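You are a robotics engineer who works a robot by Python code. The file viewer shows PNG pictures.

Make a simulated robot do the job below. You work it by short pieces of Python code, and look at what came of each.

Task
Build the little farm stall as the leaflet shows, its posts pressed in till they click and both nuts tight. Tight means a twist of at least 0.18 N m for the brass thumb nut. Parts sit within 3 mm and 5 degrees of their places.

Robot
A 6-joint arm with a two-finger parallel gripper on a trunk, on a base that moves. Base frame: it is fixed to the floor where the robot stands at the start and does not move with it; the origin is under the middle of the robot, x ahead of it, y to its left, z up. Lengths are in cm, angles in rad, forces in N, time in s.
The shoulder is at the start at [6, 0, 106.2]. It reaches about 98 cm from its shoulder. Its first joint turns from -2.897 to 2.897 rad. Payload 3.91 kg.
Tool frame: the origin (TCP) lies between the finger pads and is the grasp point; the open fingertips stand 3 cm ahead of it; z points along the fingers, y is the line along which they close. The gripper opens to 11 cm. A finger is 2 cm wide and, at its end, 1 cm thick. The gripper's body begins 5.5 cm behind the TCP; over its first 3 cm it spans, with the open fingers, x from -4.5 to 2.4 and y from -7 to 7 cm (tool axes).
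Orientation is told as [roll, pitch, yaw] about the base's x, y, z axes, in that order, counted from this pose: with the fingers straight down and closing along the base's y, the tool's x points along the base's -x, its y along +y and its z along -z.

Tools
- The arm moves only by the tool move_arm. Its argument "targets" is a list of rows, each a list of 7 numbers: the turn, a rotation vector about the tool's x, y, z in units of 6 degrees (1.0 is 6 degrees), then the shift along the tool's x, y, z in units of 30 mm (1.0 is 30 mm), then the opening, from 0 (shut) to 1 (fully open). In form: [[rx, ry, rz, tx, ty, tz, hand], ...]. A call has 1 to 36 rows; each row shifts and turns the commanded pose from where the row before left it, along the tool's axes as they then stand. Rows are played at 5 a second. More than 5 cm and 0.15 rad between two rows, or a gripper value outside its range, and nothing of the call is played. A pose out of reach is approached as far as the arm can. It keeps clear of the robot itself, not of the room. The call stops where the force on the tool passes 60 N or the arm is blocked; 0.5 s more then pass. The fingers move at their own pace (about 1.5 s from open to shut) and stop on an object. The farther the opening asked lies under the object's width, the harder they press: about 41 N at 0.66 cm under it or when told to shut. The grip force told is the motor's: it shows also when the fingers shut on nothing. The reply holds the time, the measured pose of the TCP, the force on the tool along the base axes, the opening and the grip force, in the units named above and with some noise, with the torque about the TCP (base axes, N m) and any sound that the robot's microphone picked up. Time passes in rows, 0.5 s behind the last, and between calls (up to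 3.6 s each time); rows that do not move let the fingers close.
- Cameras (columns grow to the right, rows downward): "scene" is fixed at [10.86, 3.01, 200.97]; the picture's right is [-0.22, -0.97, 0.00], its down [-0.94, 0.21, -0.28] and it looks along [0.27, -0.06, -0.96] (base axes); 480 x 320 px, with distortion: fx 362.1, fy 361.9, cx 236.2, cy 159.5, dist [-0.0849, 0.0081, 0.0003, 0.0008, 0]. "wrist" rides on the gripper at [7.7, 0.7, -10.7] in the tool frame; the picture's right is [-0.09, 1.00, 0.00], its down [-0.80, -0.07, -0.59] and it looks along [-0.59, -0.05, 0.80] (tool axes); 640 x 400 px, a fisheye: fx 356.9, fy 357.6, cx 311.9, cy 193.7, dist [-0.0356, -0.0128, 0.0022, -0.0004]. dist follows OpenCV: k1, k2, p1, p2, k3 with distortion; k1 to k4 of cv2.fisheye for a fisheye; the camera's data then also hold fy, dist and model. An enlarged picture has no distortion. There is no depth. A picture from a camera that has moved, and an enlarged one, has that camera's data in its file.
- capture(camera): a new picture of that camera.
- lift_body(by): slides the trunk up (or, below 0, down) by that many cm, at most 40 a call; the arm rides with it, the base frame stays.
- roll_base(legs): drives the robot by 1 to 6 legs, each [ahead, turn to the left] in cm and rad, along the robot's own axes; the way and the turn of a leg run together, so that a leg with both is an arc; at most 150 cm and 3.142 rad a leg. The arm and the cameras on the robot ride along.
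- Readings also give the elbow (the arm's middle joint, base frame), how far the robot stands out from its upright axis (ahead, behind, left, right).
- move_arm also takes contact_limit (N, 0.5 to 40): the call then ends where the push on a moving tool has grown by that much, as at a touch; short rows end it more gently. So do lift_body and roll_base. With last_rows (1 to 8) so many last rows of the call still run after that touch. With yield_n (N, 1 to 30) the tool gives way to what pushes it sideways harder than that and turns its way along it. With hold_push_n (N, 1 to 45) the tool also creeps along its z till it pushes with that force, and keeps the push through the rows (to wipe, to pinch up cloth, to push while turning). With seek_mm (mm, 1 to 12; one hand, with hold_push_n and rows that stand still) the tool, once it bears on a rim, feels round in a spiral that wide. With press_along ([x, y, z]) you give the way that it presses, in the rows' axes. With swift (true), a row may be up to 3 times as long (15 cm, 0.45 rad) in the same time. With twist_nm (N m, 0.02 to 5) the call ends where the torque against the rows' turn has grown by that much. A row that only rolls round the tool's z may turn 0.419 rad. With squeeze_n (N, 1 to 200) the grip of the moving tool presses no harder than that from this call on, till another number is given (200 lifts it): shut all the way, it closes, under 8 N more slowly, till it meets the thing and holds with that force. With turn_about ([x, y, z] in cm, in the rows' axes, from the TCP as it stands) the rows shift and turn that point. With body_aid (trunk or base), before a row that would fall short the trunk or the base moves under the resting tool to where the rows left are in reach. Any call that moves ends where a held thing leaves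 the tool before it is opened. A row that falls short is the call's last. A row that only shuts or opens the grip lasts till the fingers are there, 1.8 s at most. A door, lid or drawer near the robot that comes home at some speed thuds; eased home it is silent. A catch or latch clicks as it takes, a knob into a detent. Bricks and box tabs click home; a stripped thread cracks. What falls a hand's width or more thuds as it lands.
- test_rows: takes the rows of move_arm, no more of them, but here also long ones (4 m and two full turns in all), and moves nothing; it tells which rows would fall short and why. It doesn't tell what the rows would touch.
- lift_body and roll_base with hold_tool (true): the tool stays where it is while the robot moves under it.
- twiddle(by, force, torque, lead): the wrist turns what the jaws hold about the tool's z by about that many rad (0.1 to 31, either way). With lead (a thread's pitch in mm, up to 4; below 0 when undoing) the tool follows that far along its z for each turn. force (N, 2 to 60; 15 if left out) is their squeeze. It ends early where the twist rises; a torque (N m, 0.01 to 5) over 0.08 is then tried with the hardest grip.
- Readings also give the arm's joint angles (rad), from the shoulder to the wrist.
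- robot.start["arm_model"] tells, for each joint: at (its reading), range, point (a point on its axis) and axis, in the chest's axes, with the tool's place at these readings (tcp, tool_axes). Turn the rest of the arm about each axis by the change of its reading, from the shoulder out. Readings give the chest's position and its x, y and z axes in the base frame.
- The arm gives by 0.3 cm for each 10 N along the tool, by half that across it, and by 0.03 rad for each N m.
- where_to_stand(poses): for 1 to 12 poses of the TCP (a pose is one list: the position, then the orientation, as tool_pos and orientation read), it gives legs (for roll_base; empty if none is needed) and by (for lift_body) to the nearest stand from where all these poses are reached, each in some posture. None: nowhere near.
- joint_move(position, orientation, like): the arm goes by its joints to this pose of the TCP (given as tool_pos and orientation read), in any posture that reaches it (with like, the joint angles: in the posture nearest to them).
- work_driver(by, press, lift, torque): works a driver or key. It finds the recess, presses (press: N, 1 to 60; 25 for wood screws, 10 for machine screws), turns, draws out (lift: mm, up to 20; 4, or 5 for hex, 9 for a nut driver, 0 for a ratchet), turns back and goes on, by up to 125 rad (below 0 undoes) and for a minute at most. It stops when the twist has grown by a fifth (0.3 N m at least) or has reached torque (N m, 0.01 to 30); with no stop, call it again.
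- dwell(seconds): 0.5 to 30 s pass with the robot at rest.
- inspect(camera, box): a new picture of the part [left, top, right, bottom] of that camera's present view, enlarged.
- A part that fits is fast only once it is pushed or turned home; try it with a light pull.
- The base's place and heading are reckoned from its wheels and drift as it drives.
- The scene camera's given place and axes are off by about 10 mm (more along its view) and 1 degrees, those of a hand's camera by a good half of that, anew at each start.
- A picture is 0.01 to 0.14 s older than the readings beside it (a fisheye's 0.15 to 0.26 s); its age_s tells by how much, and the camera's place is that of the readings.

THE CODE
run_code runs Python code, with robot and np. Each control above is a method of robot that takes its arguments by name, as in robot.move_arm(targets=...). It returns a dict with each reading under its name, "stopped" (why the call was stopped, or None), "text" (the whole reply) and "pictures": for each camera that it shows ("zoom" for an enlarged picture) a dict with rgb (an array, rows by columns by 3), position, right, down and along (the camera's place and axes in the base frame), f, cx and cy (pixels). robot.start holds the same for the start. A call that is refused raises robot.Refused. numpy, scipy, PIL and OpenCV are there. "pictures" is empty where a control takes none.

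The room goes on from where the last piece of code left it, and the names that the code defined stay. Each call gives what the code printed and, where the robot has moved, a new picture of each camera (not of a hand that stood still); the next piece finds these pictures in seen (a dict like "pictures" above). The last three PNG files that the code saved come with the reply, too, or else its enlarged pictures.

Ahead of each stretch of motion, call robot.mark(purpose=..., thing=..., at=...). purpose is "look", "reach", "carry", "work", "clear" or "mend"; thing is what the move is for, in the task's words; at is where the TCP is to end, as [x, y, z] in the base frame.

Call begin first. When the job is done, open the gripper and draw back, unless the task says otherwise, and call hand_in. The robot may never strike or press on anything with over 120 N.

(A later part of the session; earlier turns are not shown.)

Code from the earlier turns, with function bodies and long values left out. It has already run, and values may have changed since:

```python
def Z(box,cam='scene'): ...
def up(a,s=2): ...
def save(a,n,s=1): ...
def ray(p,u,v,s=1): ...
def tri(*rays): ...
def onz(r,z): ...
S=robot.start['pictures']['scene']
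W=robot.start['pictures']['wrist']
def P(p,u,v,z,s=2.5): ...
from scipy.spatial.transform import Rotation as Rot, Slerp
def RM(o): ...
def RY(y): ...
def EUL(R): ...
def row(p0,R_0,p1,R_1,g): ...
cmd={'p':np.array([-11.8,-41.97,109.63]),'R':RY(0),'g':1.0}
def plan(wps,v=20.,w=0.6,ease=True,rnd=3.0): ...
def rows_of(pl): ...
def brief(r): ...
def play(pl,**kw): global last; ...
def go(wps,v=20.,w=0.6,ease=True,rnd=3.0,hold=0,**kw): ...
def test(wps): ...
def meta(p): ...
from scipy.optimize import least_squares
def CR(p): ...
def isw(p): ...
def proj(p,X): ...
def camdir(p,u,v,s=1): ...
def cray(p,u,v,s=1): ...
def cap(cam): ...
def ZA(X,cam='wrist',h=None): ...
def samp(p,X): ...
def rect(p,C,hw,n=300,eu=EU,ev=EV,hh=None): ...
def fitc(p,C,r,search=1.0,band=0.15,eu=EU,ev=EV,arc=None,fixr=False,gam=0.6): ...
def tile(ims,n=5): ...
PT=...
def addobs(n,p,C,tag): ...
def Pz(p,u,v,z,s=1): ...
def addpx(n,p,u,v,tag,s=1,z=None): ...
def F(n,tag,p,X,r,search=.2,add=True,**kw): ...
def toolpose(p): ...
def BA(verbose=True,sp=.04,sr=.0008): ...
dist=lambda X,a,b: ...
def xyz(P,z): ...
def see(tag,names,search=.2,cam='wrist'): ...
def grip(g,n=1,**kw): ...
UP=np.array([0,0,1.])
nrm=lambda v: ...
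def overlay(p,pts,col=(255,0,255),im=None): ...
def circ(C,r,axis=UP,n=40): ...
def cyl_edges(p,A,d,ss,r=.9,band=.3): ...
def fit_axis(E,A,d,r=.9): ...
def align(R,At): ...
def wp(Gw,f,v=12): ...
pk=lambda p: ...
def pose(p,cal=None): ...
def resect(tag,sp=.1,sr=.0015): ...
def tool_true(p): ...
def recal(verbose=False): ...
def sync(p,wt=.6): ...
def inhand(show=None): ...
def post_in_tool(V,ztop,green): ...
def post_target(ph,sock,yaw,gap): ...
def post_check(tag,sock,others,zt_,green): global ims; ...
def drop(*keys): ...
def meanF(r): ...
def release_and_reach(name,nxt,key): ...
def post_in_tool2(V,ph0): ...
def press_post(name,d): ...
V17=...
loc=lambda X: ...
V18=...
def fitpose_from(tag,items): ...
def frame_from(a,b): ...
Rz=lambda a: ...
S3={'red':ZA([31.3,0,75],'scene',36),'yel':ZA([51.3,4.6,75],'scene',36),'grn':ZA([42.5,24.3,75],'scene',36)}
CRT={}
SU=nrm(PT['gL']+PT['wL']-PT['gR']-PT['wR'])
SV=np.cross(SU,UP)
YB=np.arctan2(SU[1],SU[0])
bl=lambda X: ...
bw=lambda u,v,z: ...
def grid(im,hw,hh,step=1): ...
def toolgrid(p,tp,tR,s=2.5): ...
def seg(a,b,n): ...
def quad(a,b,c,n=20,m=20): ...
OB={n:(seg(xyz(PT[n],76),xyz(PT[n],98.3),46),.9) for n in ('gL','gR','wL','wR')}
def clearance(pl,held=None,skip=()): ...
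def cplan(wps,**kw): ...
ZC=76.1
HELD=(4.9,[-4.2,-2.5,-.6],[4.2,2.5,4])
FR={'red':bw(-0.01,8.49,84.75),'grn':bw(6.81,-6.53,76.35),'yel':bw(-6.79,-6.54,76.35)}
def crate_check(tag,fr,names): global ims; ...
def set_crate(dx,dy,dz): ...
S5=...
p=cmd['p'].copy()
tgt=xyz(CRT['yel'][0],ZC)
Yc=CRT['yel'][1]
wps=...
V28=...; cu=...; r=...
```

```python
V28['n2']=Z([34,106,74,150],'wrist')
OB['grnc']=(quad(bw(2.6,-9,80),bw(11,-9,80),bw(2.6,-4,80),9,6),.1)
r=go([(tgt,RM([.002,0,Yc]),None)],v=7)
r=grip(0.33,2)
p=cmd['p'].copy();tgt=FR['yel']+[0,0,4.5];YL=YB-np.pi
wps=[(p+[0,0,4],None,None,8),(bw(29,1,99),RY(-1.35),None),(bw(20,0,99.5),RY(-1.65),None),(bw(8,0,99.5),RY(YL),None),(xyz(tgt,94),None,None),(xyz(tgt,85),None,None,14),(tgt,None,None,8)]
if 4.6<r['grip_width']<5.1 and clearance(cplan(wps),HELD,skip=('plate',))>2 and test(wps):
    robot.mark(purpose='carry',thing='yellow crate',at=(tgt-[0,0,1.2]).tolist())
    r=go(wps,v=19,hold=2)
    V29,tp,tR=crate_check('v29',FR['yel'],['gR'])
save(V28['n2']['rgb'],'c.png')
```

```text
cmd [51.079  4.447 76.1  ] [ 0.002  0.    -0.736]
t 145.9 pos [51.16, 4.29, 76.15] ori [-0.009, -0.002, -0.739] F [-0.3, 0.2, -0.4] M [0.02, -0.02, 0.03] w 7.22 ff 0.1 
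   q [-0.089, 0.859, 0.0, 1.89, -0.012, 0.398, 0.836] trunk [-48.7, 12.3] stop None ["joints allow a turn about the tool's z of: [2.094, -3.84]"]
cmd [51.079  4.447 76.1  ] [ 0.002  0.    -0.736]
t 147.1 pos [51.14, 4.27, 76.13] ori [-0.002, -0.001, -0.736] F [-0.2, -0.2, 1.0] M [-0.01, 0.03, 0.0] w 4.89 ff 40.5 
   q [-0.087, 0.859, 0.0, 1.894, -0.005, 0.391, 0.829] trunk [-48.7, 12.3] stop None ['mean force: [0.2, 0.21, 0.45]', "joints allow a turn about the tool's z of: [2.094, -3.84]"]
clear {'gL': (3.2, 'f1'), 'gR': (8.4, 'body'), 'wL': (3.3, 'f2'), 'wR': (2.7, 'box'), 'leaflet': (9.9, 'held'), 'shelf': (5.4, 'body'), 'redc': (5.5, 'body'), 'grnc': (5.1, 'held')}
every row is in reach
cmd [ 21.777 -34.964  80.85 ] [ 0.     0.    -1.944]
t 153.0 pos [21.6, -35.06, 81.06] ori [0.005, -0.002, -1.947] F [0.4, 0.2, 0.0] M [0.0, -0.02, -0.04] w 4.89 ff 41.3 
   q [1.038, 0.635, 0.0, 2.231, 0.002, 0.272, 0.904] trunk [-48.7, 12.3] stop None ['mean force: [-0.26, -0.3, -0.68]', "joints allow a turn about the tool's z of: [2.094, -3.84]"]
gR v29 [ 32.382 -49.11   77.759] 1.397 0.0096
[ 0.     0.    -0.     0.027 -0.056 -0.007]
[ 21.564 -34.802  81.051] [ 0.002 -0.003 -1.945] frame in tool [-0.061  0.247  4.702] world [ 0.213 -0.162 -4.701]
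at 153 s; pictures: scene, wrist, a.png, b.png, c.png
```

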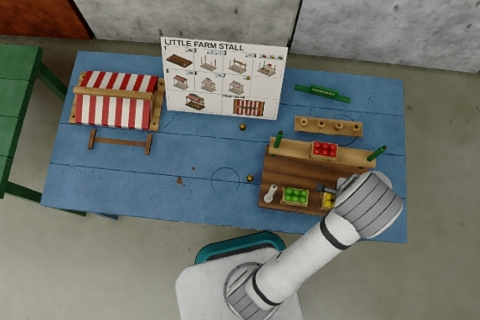

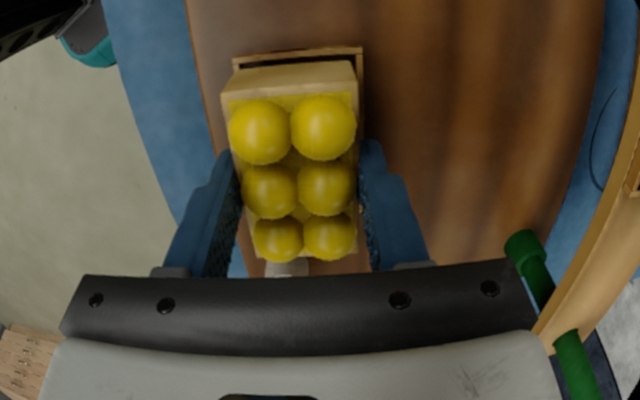

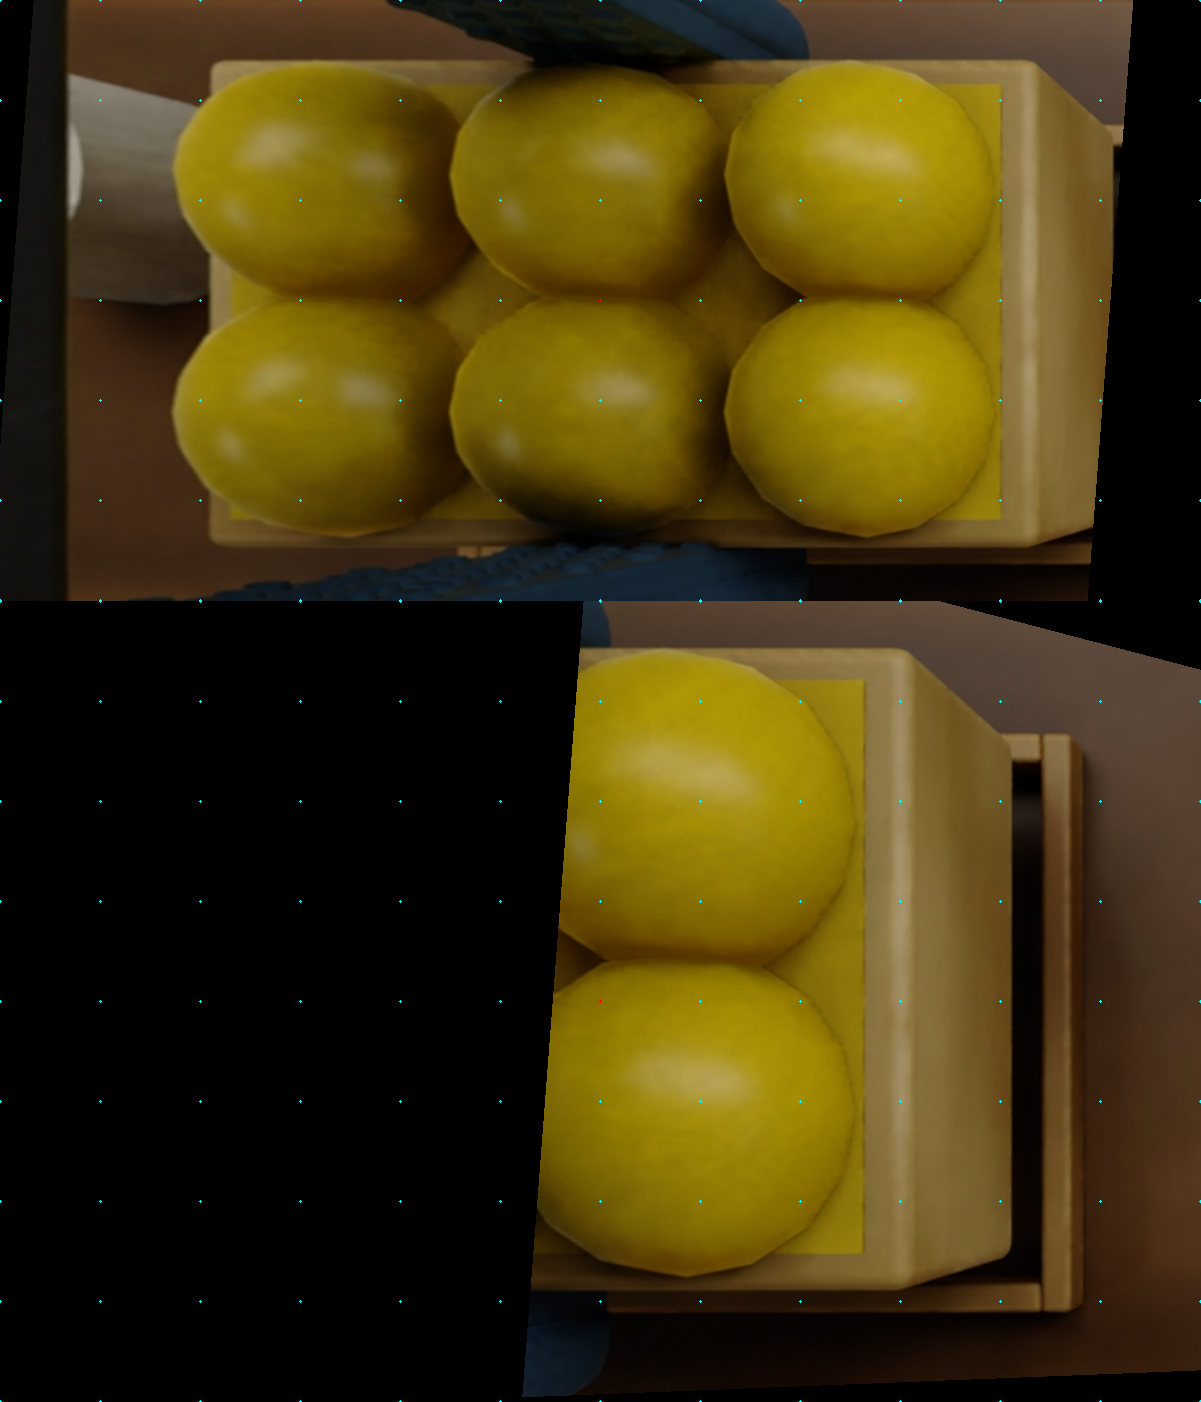

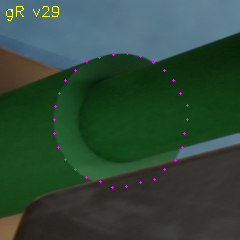

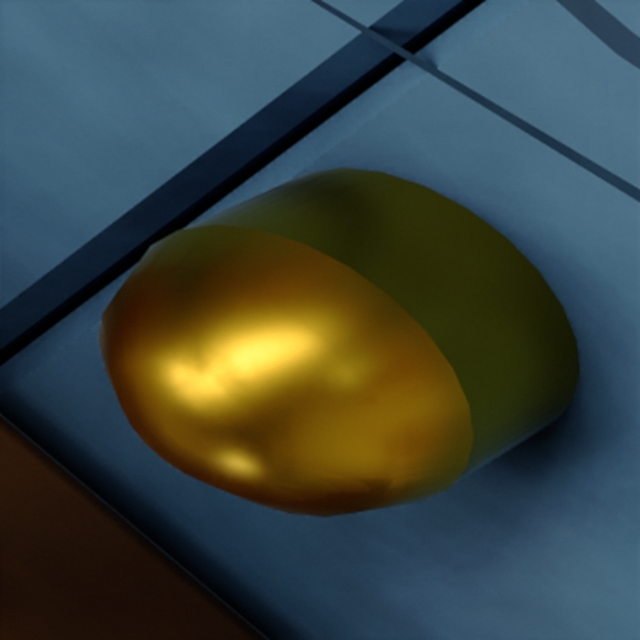

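```python
r=set_crate(-.015,.19,1.35)
```

```text
cmd [ 21.948 -35.047  79.15 ] [ 0.     0.    -1.944]
t 155.2 pos [21.93, -35.08, 79.79] ori [0.005, -0.002, -1.945] F [0.3, 0.5, 1.1] M [0.02, 0.02, 0.04] w 4.89 ff 41.3 
   q [1.035, 0.67, 0.0, 2.218, 0.002, 0.251, 0.909] trunk [-48.7, 12.3] stop stopped in row 8: the force on the tool changed by as much as was asked; the commanded pose now lies on the row's line, as far along as the tool got ["joints allow a turn about the tool's z of: [2.094, -3.84]", "stopped in row 8: the force on the tool changed by as much as was asked; the commanded pose now lies on the row's line, as far along as the tool got"]
[ 21.825 -35.058  79.798]
at 155 s; pictures: scene, wrist, a.png
```

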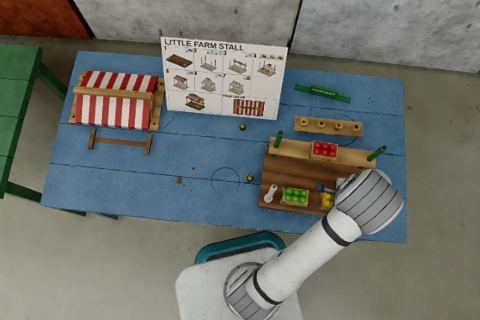

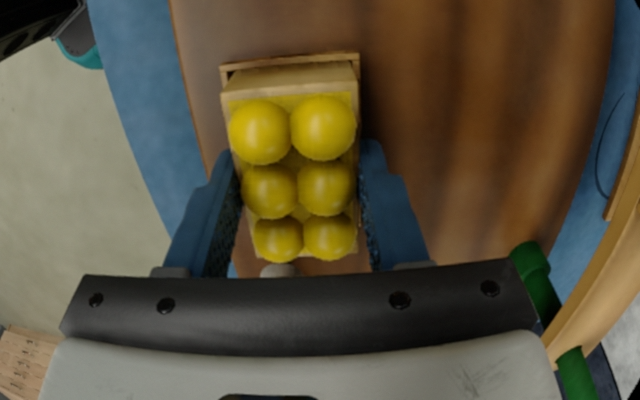

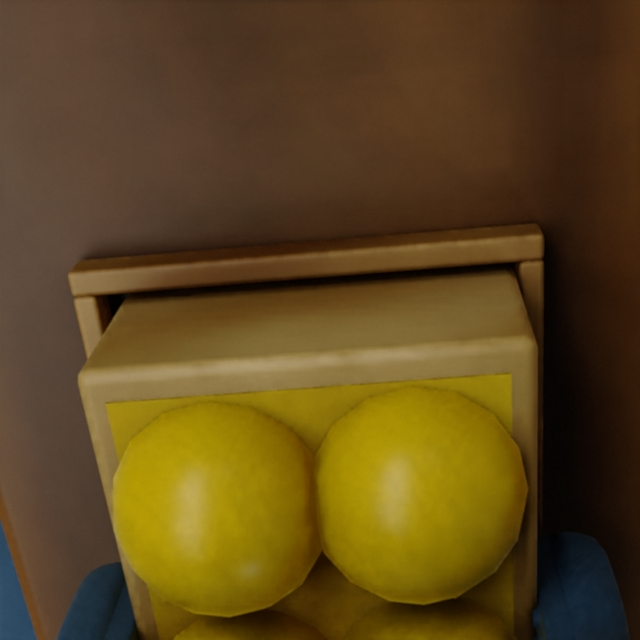

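```python
def onplane(r,X0,n): o,d=r;return o+d*((np.array(X0)-o)@n)/(d@n)
for z_ in (88,90): print([Pz(S,*a_,z_,3) for a_ in [(810,693),(850,720),(870,790)]])
for a_ in [(1075,428),(1035,358),(1085,30),(1150,85)]: print(a_,onplane(cray(W,*a_,2),[0,-12.8,0],np.array([0,1,0])))
RC=(PT['rFL']+PT['rFR']+PT['rBR']+PT['rBL'])/4;ru=nrm(PT['rFL']-PT['rFR']);rv=np.cross(ru,UP);YR=np.arctan2(ru[1],ru[0]);print(RC,(PT['rFL']+PT['rBR'])/2,YR)
rl=lambda X:np.array([(X-RC)@ru,(X-RC)@rv,X[2]]);rw=lambda u,v,z:xyz(RC+u*ru+v*rv,z)
print('stud',rl(PT['st0']))
S6={'L':Z([64,64,136,130]),'R':Z([108,68,180,134])}
save(np.vstack([grid(rect(S6['L'],rw(10,0,80.2),9,1081,-ru,-rv,4),9,4),grid(rect(S6['R'],rw(-10,0,80.2),9,1081,-ru,-rv,4),9,4)]),'a.png')
save(np.vstack([grid(rect(V18['ridge'],rw(-4,0,80.2),9,1081,-ru,-rv,4),9,4),grid(rect(V18['ridge'],rw(-4,-1.1,80),9,1081,-ru,-UP,4),9,4)]),'b.png')
```

```text
[array([16.758, -9.605, 88.   ]), array([ 13.165, -12.928,  88.   ]), array([  5.942, -13.131,  88.   ])]
[array([16.653, -9.388, 90.   ]), array([ 13.123, -12.652,  90.   ]), array([  6.027, -12.851,  90.   ])]
(1075, 428) [ 12.891 -12.8    89.624]
(1035, 358) [ 12.125 -12.8    82.464]
(1085, 30) [-11.895 -12.8    81.8  ]
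(1150, 85) [-10.221 -12.8    88.969]
[79.186 33.979 73.14 ] [79.175 33.968 73.14 ] 1.2437177248058664
stud [-9.615 -0.141 81.884]
at 155 s; pictures: a.png, b.png
```

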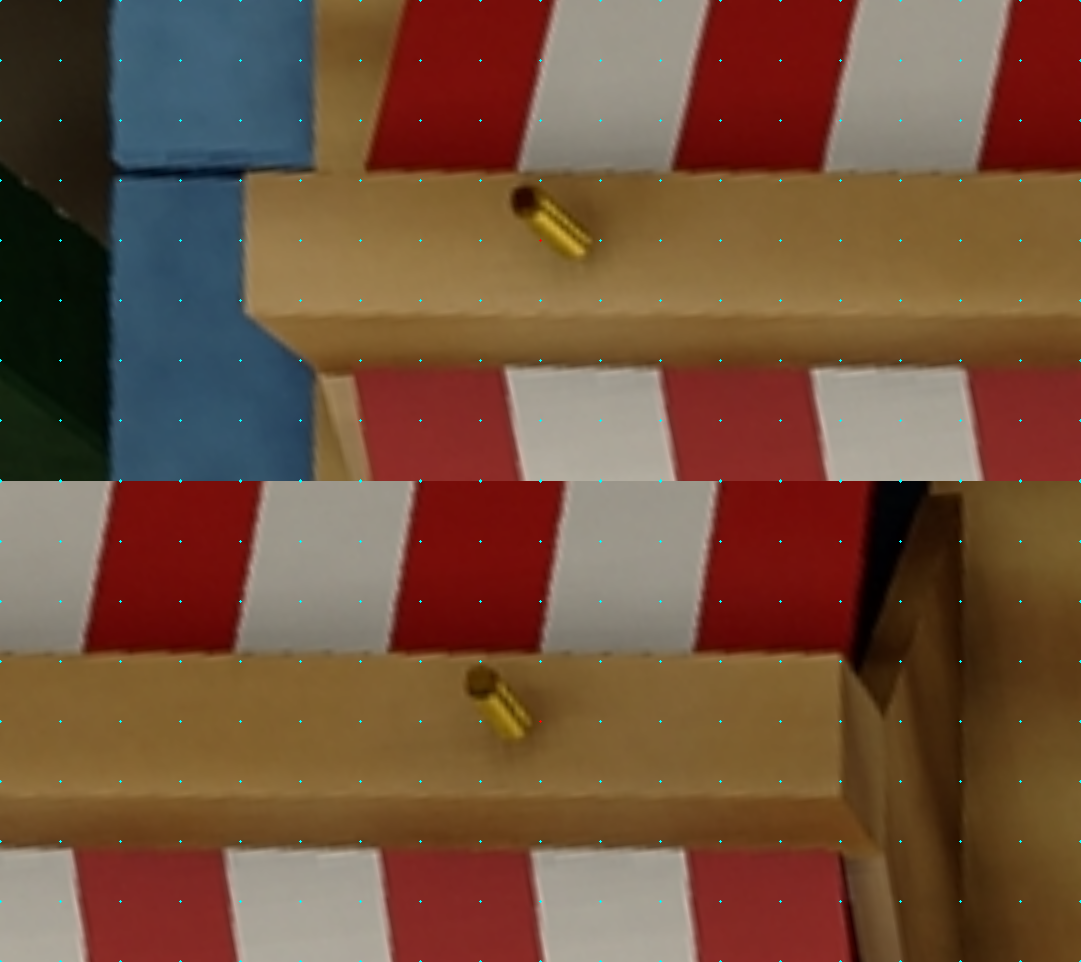

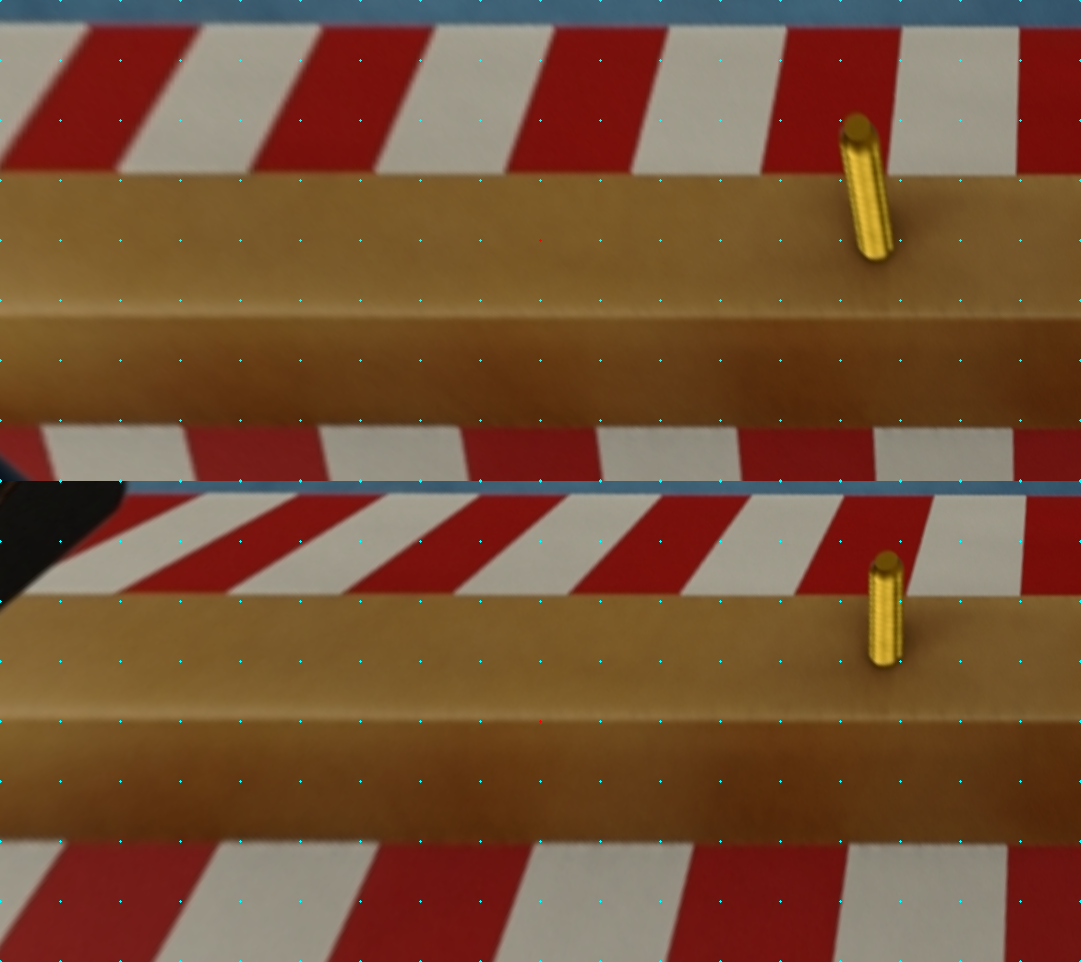

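```python
cmd['p']=(cmd['p']+toolpose(cap('wrist'))[0])/2-[0,0,.12]
p=cmd['p'].copy();TR=xyz(RC,81.25);YRL=YR-np.pi
wps=[(xyz(p,85),None,.62,10),(xyz(p,95),None,.6,18),(bw(6,0,101),None,.5),(bw(22,1,101),None,.42),(xyz(TR,90)-[11,0,0],RY(YRL),.42)]
if clearance(cplan(wps),skip=('plate',))>2 and test(wps+[(TR-[11,0,0],None)]):
    robot.mark(purpose='clear',thing='yellow crate',at=xyz(p,95).tolist())
    r=grip(.6,2)
    robot.mark(purpose='reach',thing='roof',at=TR.tolist())
    r=go(wps,v=22)
    b0=r
    last=r=robot.roll_base(legs=[[11,0]]);print(r['text'])
    V30={'full':cap('wrist')};tp,tR=toolpose(V30['full']);print(tp,EUL(tR))
    S5['y']=ZA(FR['yel'],'scene',36);save(grid(rect(S5['y'],xyz(FR['yel'],78.7),6,1201,-SU,-SV,4),6,4),'b.png')
```

```text
clear {'gL': (2.7, 'f1'), 'gR': (8.3, 'body'), 'wL': (3.9, 'f2'), 'wR': (2.7, 'box'), 'leaflet': (14.8, 'f1'), 'shelf': (4.9, 'body'), 'redc': (5.4, 'body'), 'grnc': (8.4, 'f2')}
every row is in reach
cmd [ 21.878 -35.069  79.674] [ 0.     0.    -1.944]
t 155.9 pos [21.84, -35.09, 79.71] ori [0.003, -0.002, -1.947] F [0.2, 0.9, -0.4] M [0.0, 0.0, -0.01] w 6.57 ff 0.2 
   q [1.037, 0.67, 0.0, 2.22, 0.002, 0.25, 0.908] trunk [-48.7, 12.3] stop None ['mean force: [0.25, -0.14, 0.43]', "joints allow a turn about the tool's z of: [2.094, -3.84]"]
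cmd [68.186 33.979 90.   ] [ 0.     0.    -1.898]
t 162.0 pos [68.42, 33.77, 89.92] ori [-0.001, -0.007, -1.905] F [-0.7, -0.5, -0.3] M [-0.01, -0.02, -0.02] w 4.61 ff 0.1 
   q [-0.466, 1.216, 0.0, 0.62, -0.002, 1.311, 2.372] trunk [-48.7, 12.3] stop None ["joints allow a turn about the tool's z of: [0.524, -5.236]"]
t: 163.7
tool_pos: [79.49, 33.89, 90.02]
orientation: [-0.001, -0.005, -1.903]
contact_force: [-0.1, 0.1, 0.1]
ft_torque: [0.0, 0.0, 0.02]
grip_width: 4.61
finger_force: 0.0
joint angles: [-0.466, 1.213, 0.0, 0.625, -0.002, 1.307, 2.37]
elbow: [46.63, 17.49, 116.46]
trunk travel left (down, up): [-48.7, 12.3]
robot x, y, heading: [6.2, -0.0, 0.003]
stands out: [79.5, 26.0, 43.7, 26.3]
chest position: [6.13, -0.02, 106.17]
chest axes: [[1.0, 0.0011, -0.0007], [-0.0011, 1.0, -0.0001], [0.0007, 0.0001, 1.0]]
[79.398 33.846 89.923] [-0.002 -0.005 -1.903]
at 164 s; pictures: scene, wrist, b.png
```

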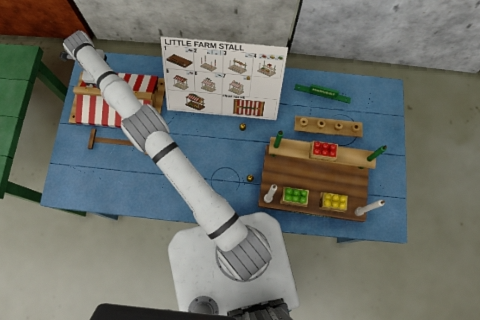

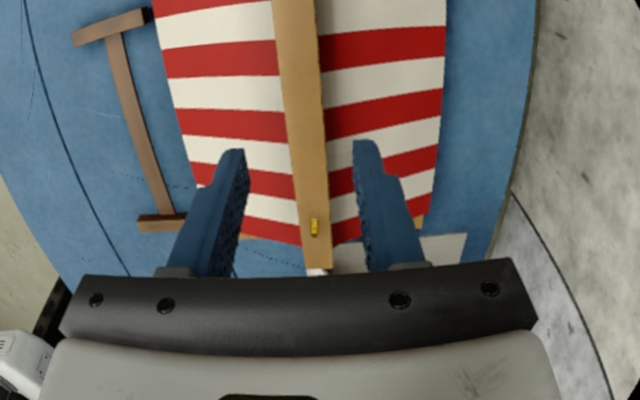

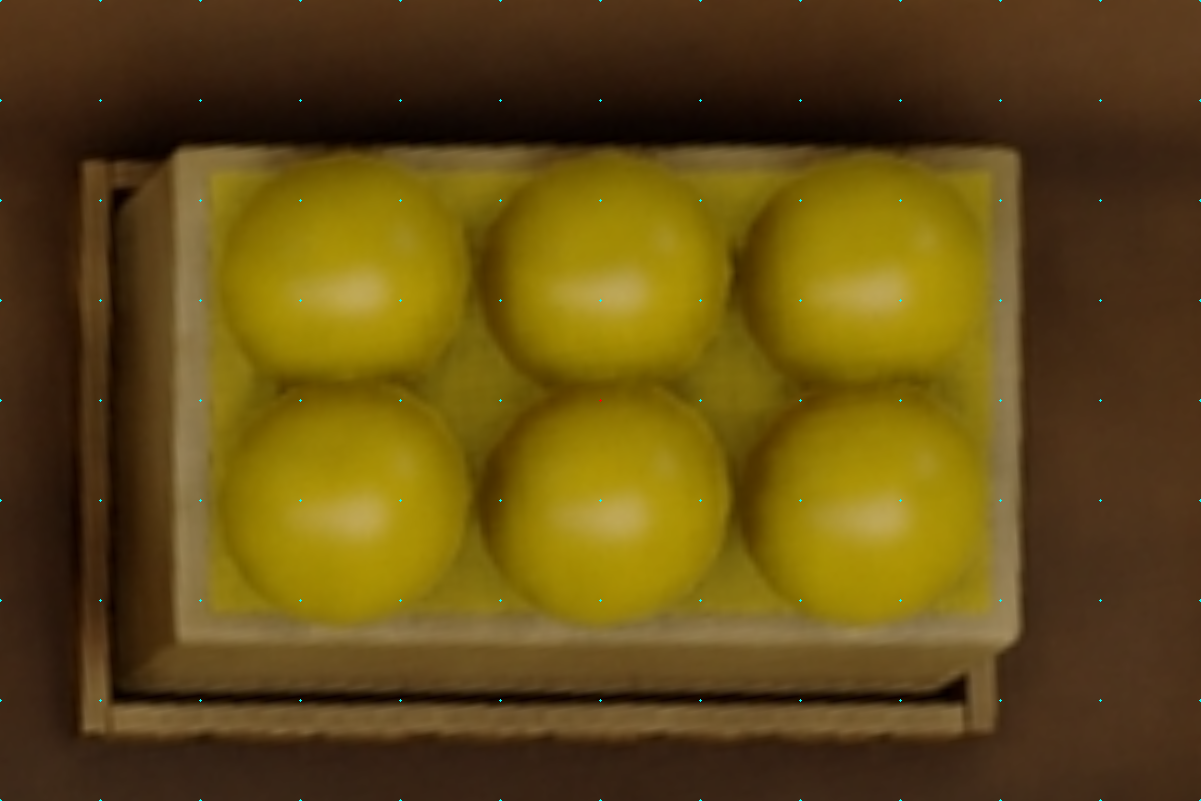

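```python
V30['a']=Z([240,0,360,130],'wrist');V30['b']=Z([250,150,380,280],'wrist')
def vs(ims): 
    w_=max(i.shape[1] for i in ims);return np.vstack([np.pad(i,((0,0),(0,w_-i.shape[1]),(0,0))) for i in ims])
save(vs([grid(rect(V30['a'],rw(2,0,80.1),6,1201,-ru,-rv,2),6,2),grid(rect(V30['b'],rw(-10,0,80.1),6,1201,-ru,-rv,2),6,2),grid(rect(V30['b'],rw(-10,0,81.8),6,1201,-ru,-rv,2),6,2)]),'a.png')
save(vs([grid(rect(S6['R'],rw(-10,0,80.1),6,1201,-ru,-rv,2),6,2),grid(rect(S6['R'],rw(-10,0,81.8),6,1201,-ru,-rv,2),6,2),grid(rect(S6['L'],rw(10,0,81.8),6,1201,-ru,-rv,2),6,2)]),'b.png')
print(rl(tool_true(V30['full'])[0]))
```

```text
[-0.058  0.244 89.923]
at 164 s; pictures: a.png, b.png
```

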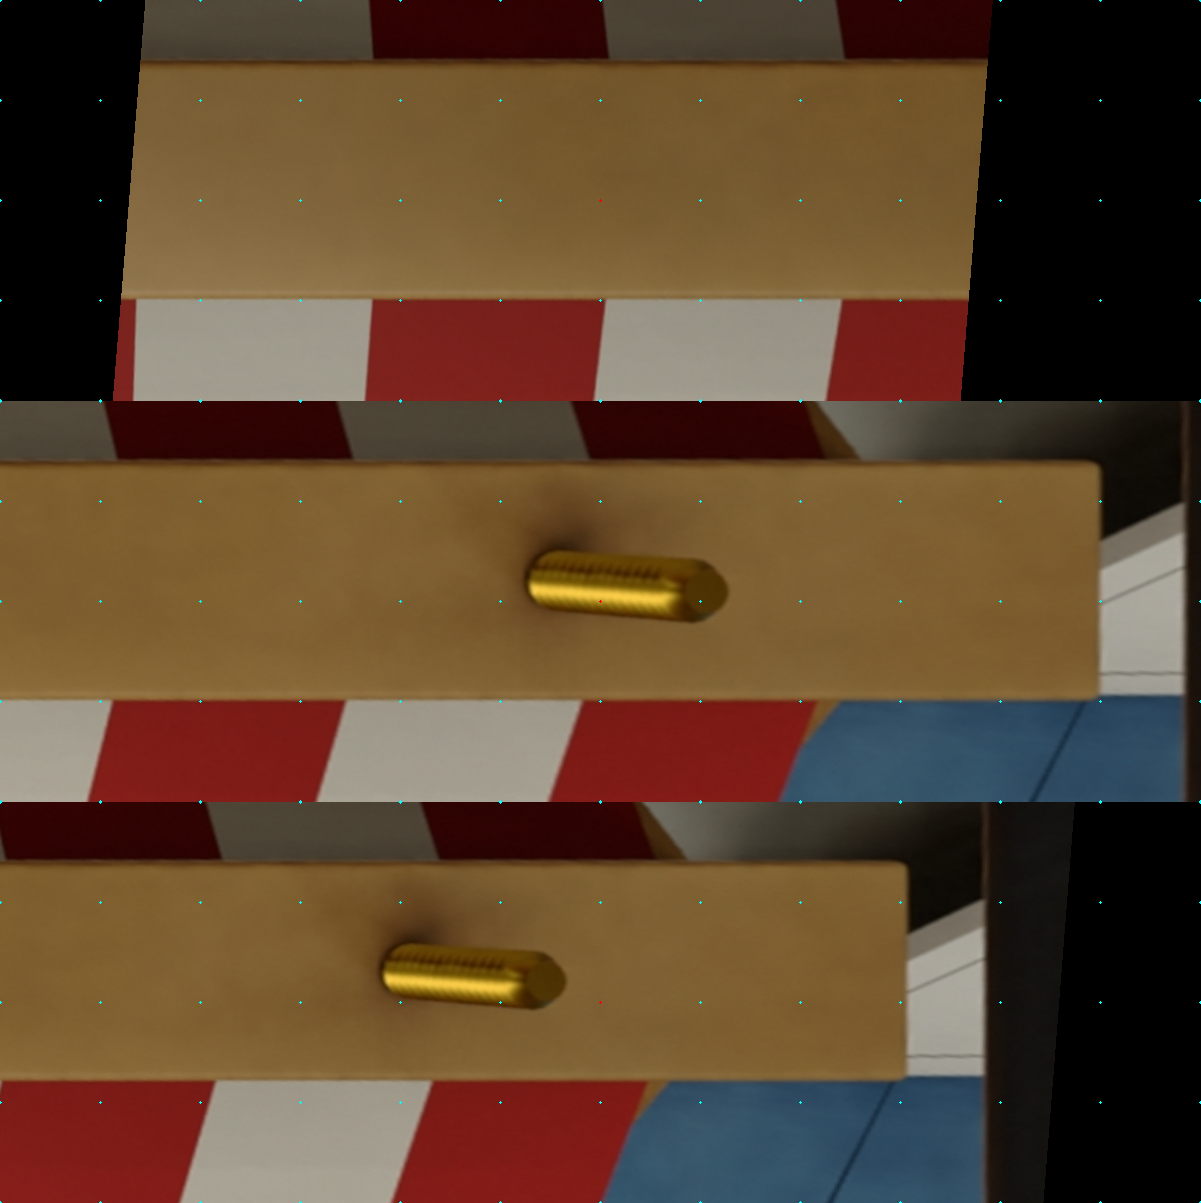

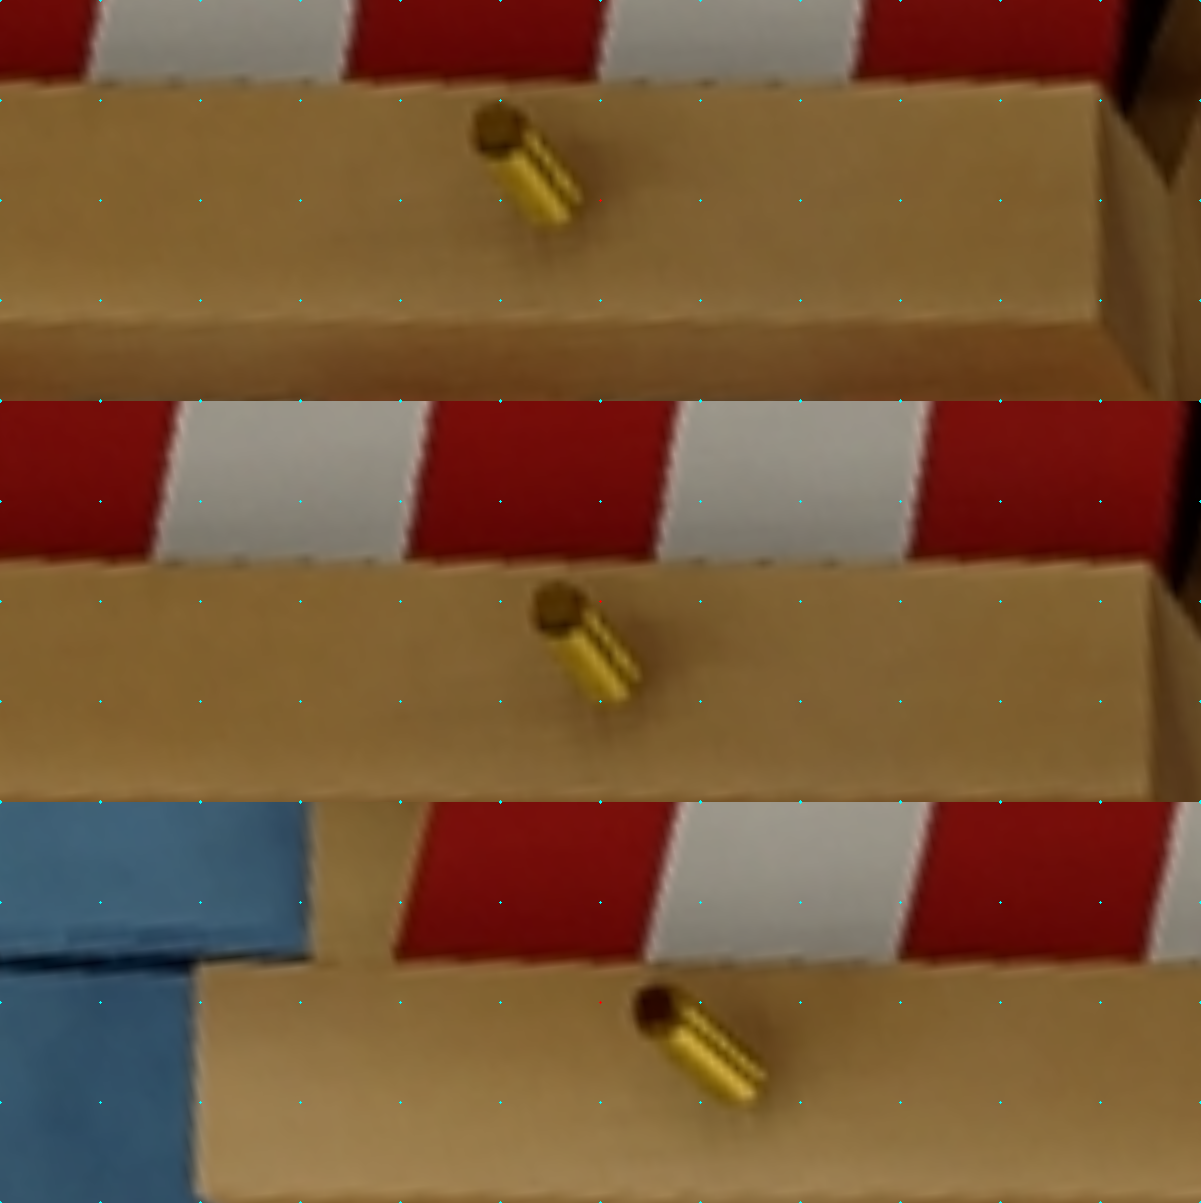

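```python
cmd['p']=rw(0,.04,89.95);cmd['R']=Rz(-.003)@cmd['R']
r=go([(TR+[0,0,.05],RM([0,.001,YRL]),None)],v=8,hold=1)
if abs(r['contact_force'][2])<3:
    r=grip(0.1,2)
    V31={'full':cap('wrist'),'a':Z([230,0,380,140],'wrist'),'b':Z([240,140,380,280],'wrist')};tp,tR=toolpose(V31['full']);print(tp,EUL(tR),rl(tp))
    ims=[];rs={n:F(n,'s5',ZA(PT[n],'scene',36),PT[n],.47,search=.4,add=False,band=.1) for n in ('rFR','rBR','rFL')}
    for n in rs: print(n,rl(rs[n]))
    save(tile(ims,3),'a.png')
```

```text
cmd [79.186 33.979 81.3  ] [ 0.     0.001 -1.898]
t 165.5 pos [79.36, 33.89, 81.33] ori [-0.001, -0.005, -1.903] F [0.1, -0.3, 0.8] M [0.0, 0.02, 0.01] w 4.61 ff 0.1 
   q [-0.466, 1.326, 0.0, 0.628, -0.002, 1.19, 2.37] trunk [-48.7, 12.3] stop None ["joints allow a turn about the tool's z of: [0.524, -5.236]"]
cmd [79.186 33.979 81.3  ] [ 0.     0.001 -1.898]
t 166.7 pos [79.32, 33.73, 81.35] ori [-0.001, -0.005, -1.903] F [-0.2, 0.6, -1.0] M [0.05, 0.04, 0.01] w 2.33 ff 41.2 
   q [-0.466, 1.325, 0.0, 0.634, -0.002, 1.187, 2.372] trunk [-48.7, 12.3] stop None ['mean force: [0.11, -0.01, -0.16]', "joints allow a turn about the tool's z of: [0.524, -5.236]"]
[79.273 33.909 81.313] [-0.001 -0.005 -1.902] [-0.039  0.105 81.313]
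rFR s5 [65.724 21.987 73.141] 0.473 0.0213
rBR s5 [82.053 16.072 73.14 ] 0.489 0.0099
rFL s5 [76.275 51.854 73.14 ] 0.489 0.0101
rFR [-15.681  -8.895  73.141]
rBR [-16.036   8.468  73.14 ]
rFL [15.992 -8.499 73.14 ]
at 167 s; pictures: scene, wrist, a.png
```

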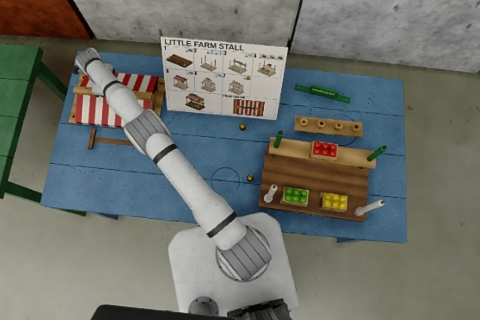

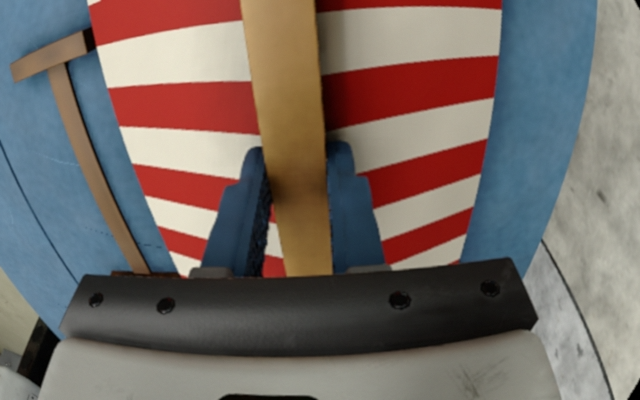

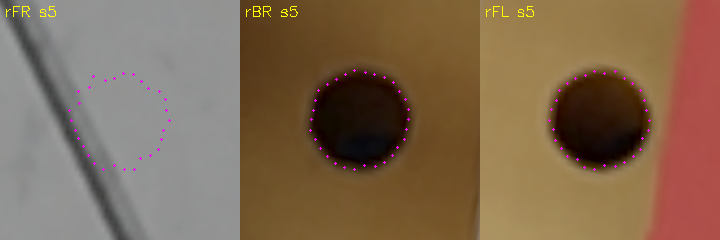

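```python
tp0=rw(0,0,81.3);tR0=RM([-0.001,-0.005,-1.9005])
rT={n:tR0.T@(rw(u,v,73.14)-tp0) for n,u,v in (('gL',16,8.5),('gR',-16,8.5),('wL',16,-8.5),('wR',-16,-8.5))}
TC=sum(PT[n+'t'] for n in rT)/4
Rg=Rz(YB-YR)@tR0;cT=sum(rT.values())/4
tgt=xyz(TC,100.55)-Rg@cT
p=cmd['p'].copy()
wps=[(p+[0,0,4]-.6*rv,None,None,7),(xyz(p-14*rv,104),None,None,16),([52,15,111.5],Rg,None),(xyz(tgt,111.5),Rg,None),(tgt,Rg,None,6)]
HR=(2.4,[-17.7,-11.3,1],[17.7,11.3,9.2])
c=clearance(cplan(wps[:-1]),HR)
if c>1.5 and test(wps+[(xyz(tgt,105.5),None)]):
    robot.mark(purpose='carry',thing='roof',at=xyz(tgt,106).tolist())
    r=go(wps,v=18,rnd=3,hold=2)
    V32={'full':cap('wrist'),'a':Z([230,0,380,140],'wrist'),'b':Z([240,140,380,280],'wrist')};tp,tR=toolpose(V32['full']);print(tp,EUL(tR))
    S7={n:ZA(tp+tR@rT[n],'scene',36) for n in rT}
    save(tile([S7[n]['rgb'] for n in S7],2),'b.png',1.5);save(tile([V31['a']['rgb'],V32['a']['rgb']],2),'a.png')
```

```text
clear {'gL': (3.0, 'held'), 'gR': (3.2, 'held'), 'wL': (3.0, 'held'), 'wR': (3.2, 'held'), 'leaflet': (2.0, 'held'), 'shelf': (17.9, 'held'), 'plate': (26.5, 'held'), 'redc': (13.7, 'held'), 'grnc': (22.1, 'held')}
every row is in reach
cmd [ 30.331 -31.033 108.949] [-0.001 -0.005 -1.947]
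t 174.5 pos [30.42, -30.94, 109.36] ori [0.0, -0.01, -1.951] F [0.5, -1.5, -2.5] M [0.01, 0.04, 0.02] w 2.33 ff 40.8 
   q [1.031, -0.033, 0.0, 2.164, -0.009, 1.002, 0.925] trunk [-48.7, 12.3] stop None ["joints allow a turn about the tool's z of: [2.094, -3.84]"]
cmd [ 30.331 -31.033 108.71 ] [-0.001 -0.005 -1.947]
t 175.1 pos [30.39, -30.96, 109.09] ori [0.0, -0.01, -1.951] F [-0.1, -0.1, -1.6] M [0.04, 0.0, -0.01] w 2.33 ff 41.2 
   q [1.031, -0.03, 0.0, 2.168, -0.009, 0.997, 0.925] trunk [-48.7, 12.3] stop None ['mean force: [-0.2, 0.04, -2.55]', "joints allow a turn about the tool's z of: [2.094, -3.84]"]
[ 30.216 -30.934 109.068] [-0.    -0.011 -1.952]
at 175 s; pictures: scene, wrist, b.png, a.png
```

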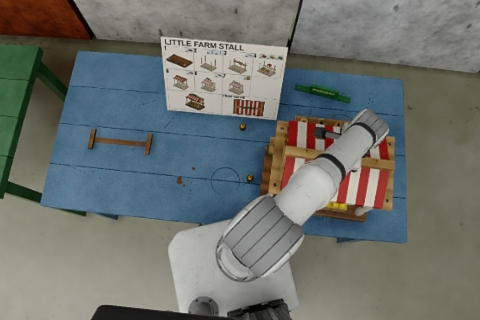

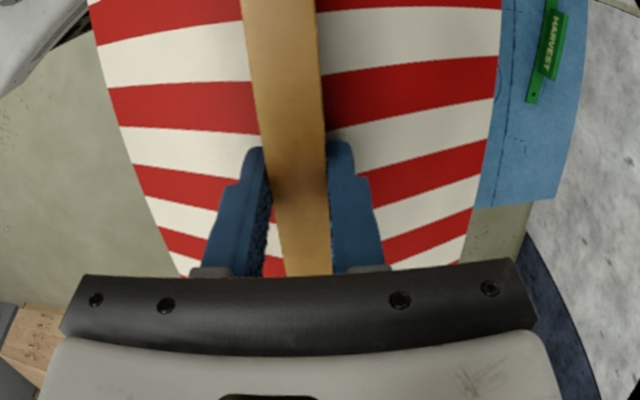

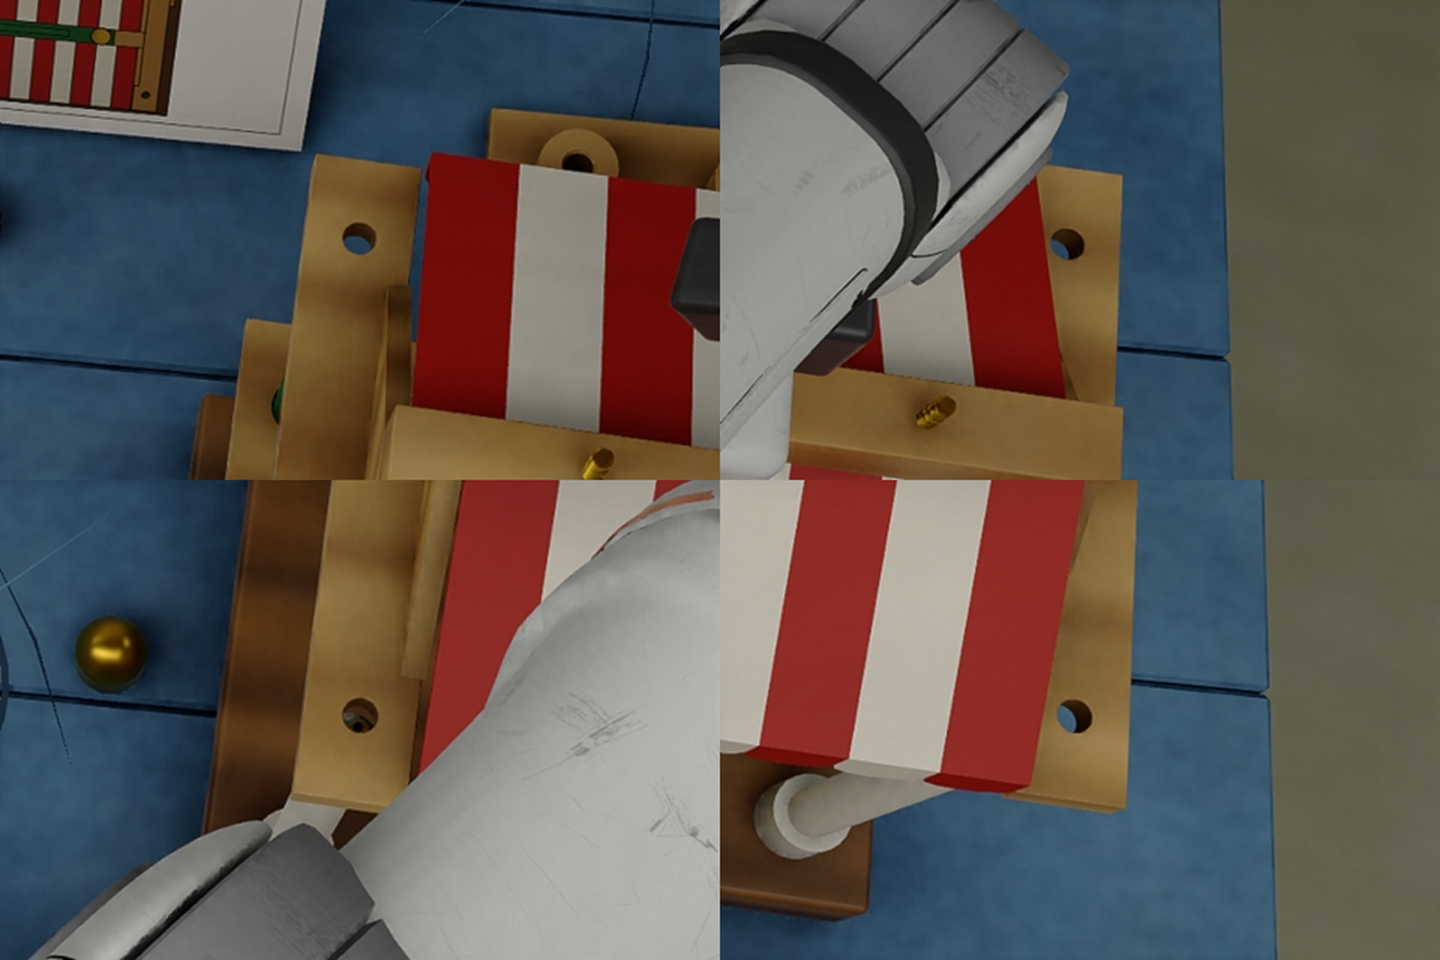

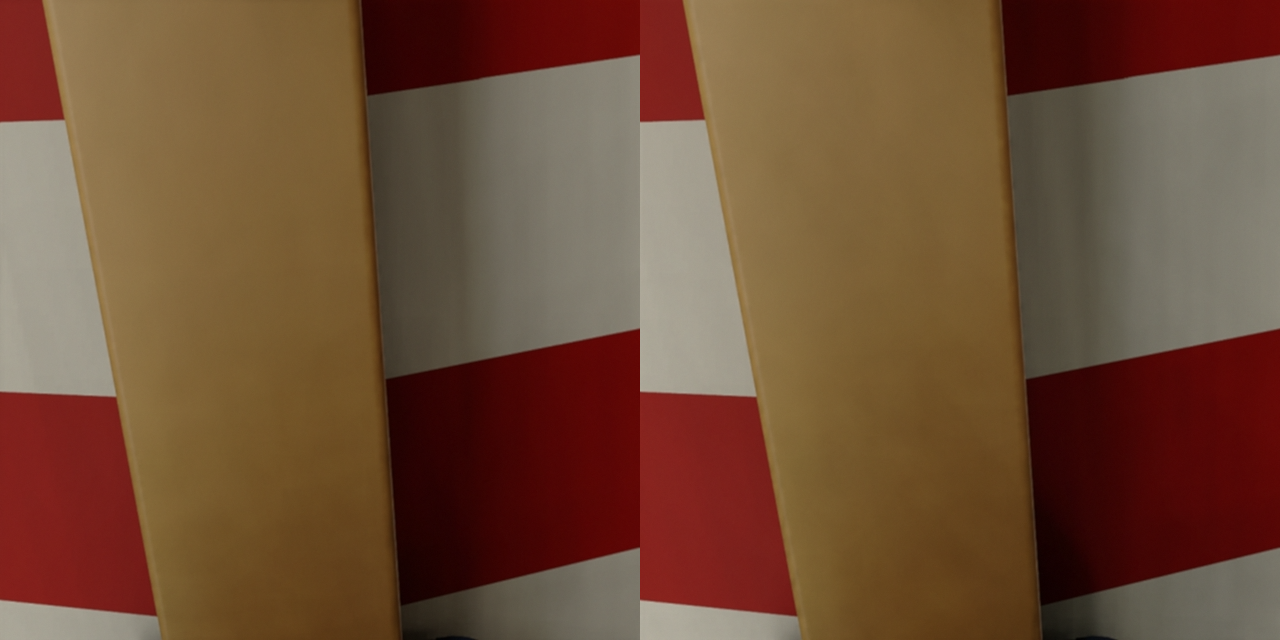

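```python
def roof_fit(S7,tp,tR):
    global ims
    ims=[];rays={}
    for n in rT:
        X=tp+tR@rT[n];C=F(n,'s',S7[n],X,.49,search=.5,add=False,band=.1);rays[n]=cray(S7[n],*proj(S7[n],C));print('    ',C-PT[n+'t'])
    def f(x):
        R=Rot.from_rotvec(x[:3]).as_matrix()@tR
        return np.concatenate([np.cross(tp+x[3:]+R@rT[n]-rays[n][0],rays[n][1])/.012 for n in rT]+[x/[.003,.003,.01,.3,.3,.12]])
    s=least_squares(f,np.zeros(6),x_scale='jac');x=s.x;R=Rot.from_rotvec(x[:3]).as_matrix()@tR;print(x,s.cost)
    Hs={n:tp+x[3:]+R@rT[n] for n in rT}
    for n in rT: print(n,Hs[n]-PT[n+'t'])
    A=np.array([Hs[n] for n in rT]);B=np.array([PT[n+'t'] for n in rT])
    Q,_=Rot.align_vectors(B-B.mean(0),A-A.mean(0));print('need rot',Q.as_rotvec(),'shift',B.mean(0)-A.mean(0))
    save(tile(ims,4),'a.png')
    return Q.as_matrix(),B.mean(0)-A.mean(0),A.mean(0)-tp-x[3:]
Q,d,arm=roof_fit(S7,tp,tR)
```

```text
gL s [ 44.039 -19.153 100.814] 0.497 0.005
     [-0.042  0.079  4.248]
gR s [ 32.265 -48.914 101.014] 0.5 0.005
     [-0.142  0.106  4.448]
wL s [ 28.224 -12.892 100.803] 0.501 0.0059
     [-0.028  0.147  4.236]
wR s [ 16.447 -42.638 101.003] 0.501 0.006
     [-0.137  0.203  4.435]
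[-0.001 -0.001  0.002  0.026  0.092 -0.001] 0.3344729292404072
gL [-0.049  0.083  4.259]
gR [-0.153  0.119  4.463]
wL [-0.028  0.147  4.22 ]
wR [-0.137  0.196  4.423]
need rot [ 0.007 -0.     0.004] shift [ 0.092 -0.136 -4.341]
at 175 s; pictures: a.png
```

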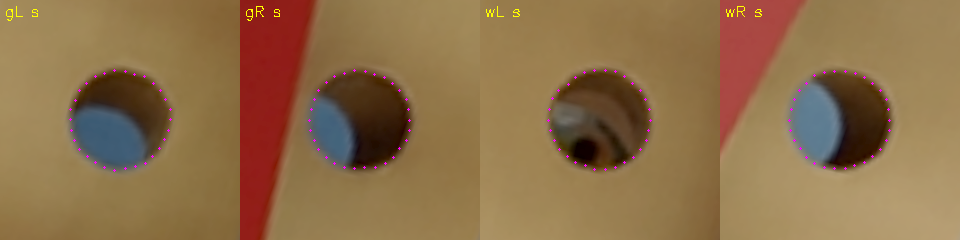

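```python
Q=Rot.from_rotvec([.005,0,.004]).as_matrix()
p=cmd['p']+np.array([d[0],d[1],0])*.85+arm-Q@arm;R=Q@cmd['R']
r=go([(p+[0,0,-.6],R,None,1.5),(p+[0,0,-2.6],R,None,2.2),(p+[0,0,-3.6],R,None,1.2)],rnd=.1,hold=2,contact_limit=6)
V33={'full':cap('wrist'),'a':Z([230,0,380,140],'wrist')};tp,tR=toolpose(V33['full']);print(tp,EUL(tR))
S8={n:ZA(tp+tR@rT[n],'scene',36) for n in rT}
save(tile([S8[n]['rgb'] for n in S8],2),'b.png',1.5);_=roof_fit(S8,tp,tR)
```

```text
cmd [ 30.408 -31.19  105.11 ] [-0.003 -0.    -1.943]
t 178.1 pos [30.45, -31.08, 106.17] ori [0.0, -0.005, -1.941] F [0.4, 0.0, -1.1] M [-0.07, -0.04, -0.02] w 2.33 ff 41.1 
   q [1.035, 0.016, 0.0, 2.208, -0.003, 0.916, 0.911] trunk [-48.7, 12.3] stop stopped in row 12: the force on the tool changed by as much as was asked; the commanded pose now lies on the row's line, as far along as the tool got ["joints allow a turn about the tool's z of: [2.094, -3.84]", "stopped in row 12: the force on the tool changed by as much as was asked; the commanded pose now lies on the row's line, as far along as the tool got"]
[ 30.331 -31.128 106.053] [-0.002 -0.004 -1.943]
gL s [ 44.054 -19.22   97.901] 0.507 0.0067
     [-0.026  0.012  1.334]
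gR s [ 32.506 -49.108  97.87 ] 0.509 0.005
     [ 0.099 -0.087  1.304]
wL s [ 28.177 -13.065  97.916] 0.511 0.0082
     [-0.075 -0.026  1.349]
wR s [ 16.62  -42.943  97.885] 0.509 0.0059
     [ 0.036 -0.102  1.317]
[-0.002 -0.002  0.001 -0.022  0.086  0.093] 0.9564577109222724
gL [-0.06   0.037  1.427]
gR [ 0.062 -0.017  1.435]
wL [-0.086 -0.02   1.405]
wR [ 0.031 -0.06   1.411]
need rot [ 0.001  0.001 -0.004] shift [ 0.013  0.015 -1.419]
at 178 s; pictures: scene, wrist, b.png, a.png
```

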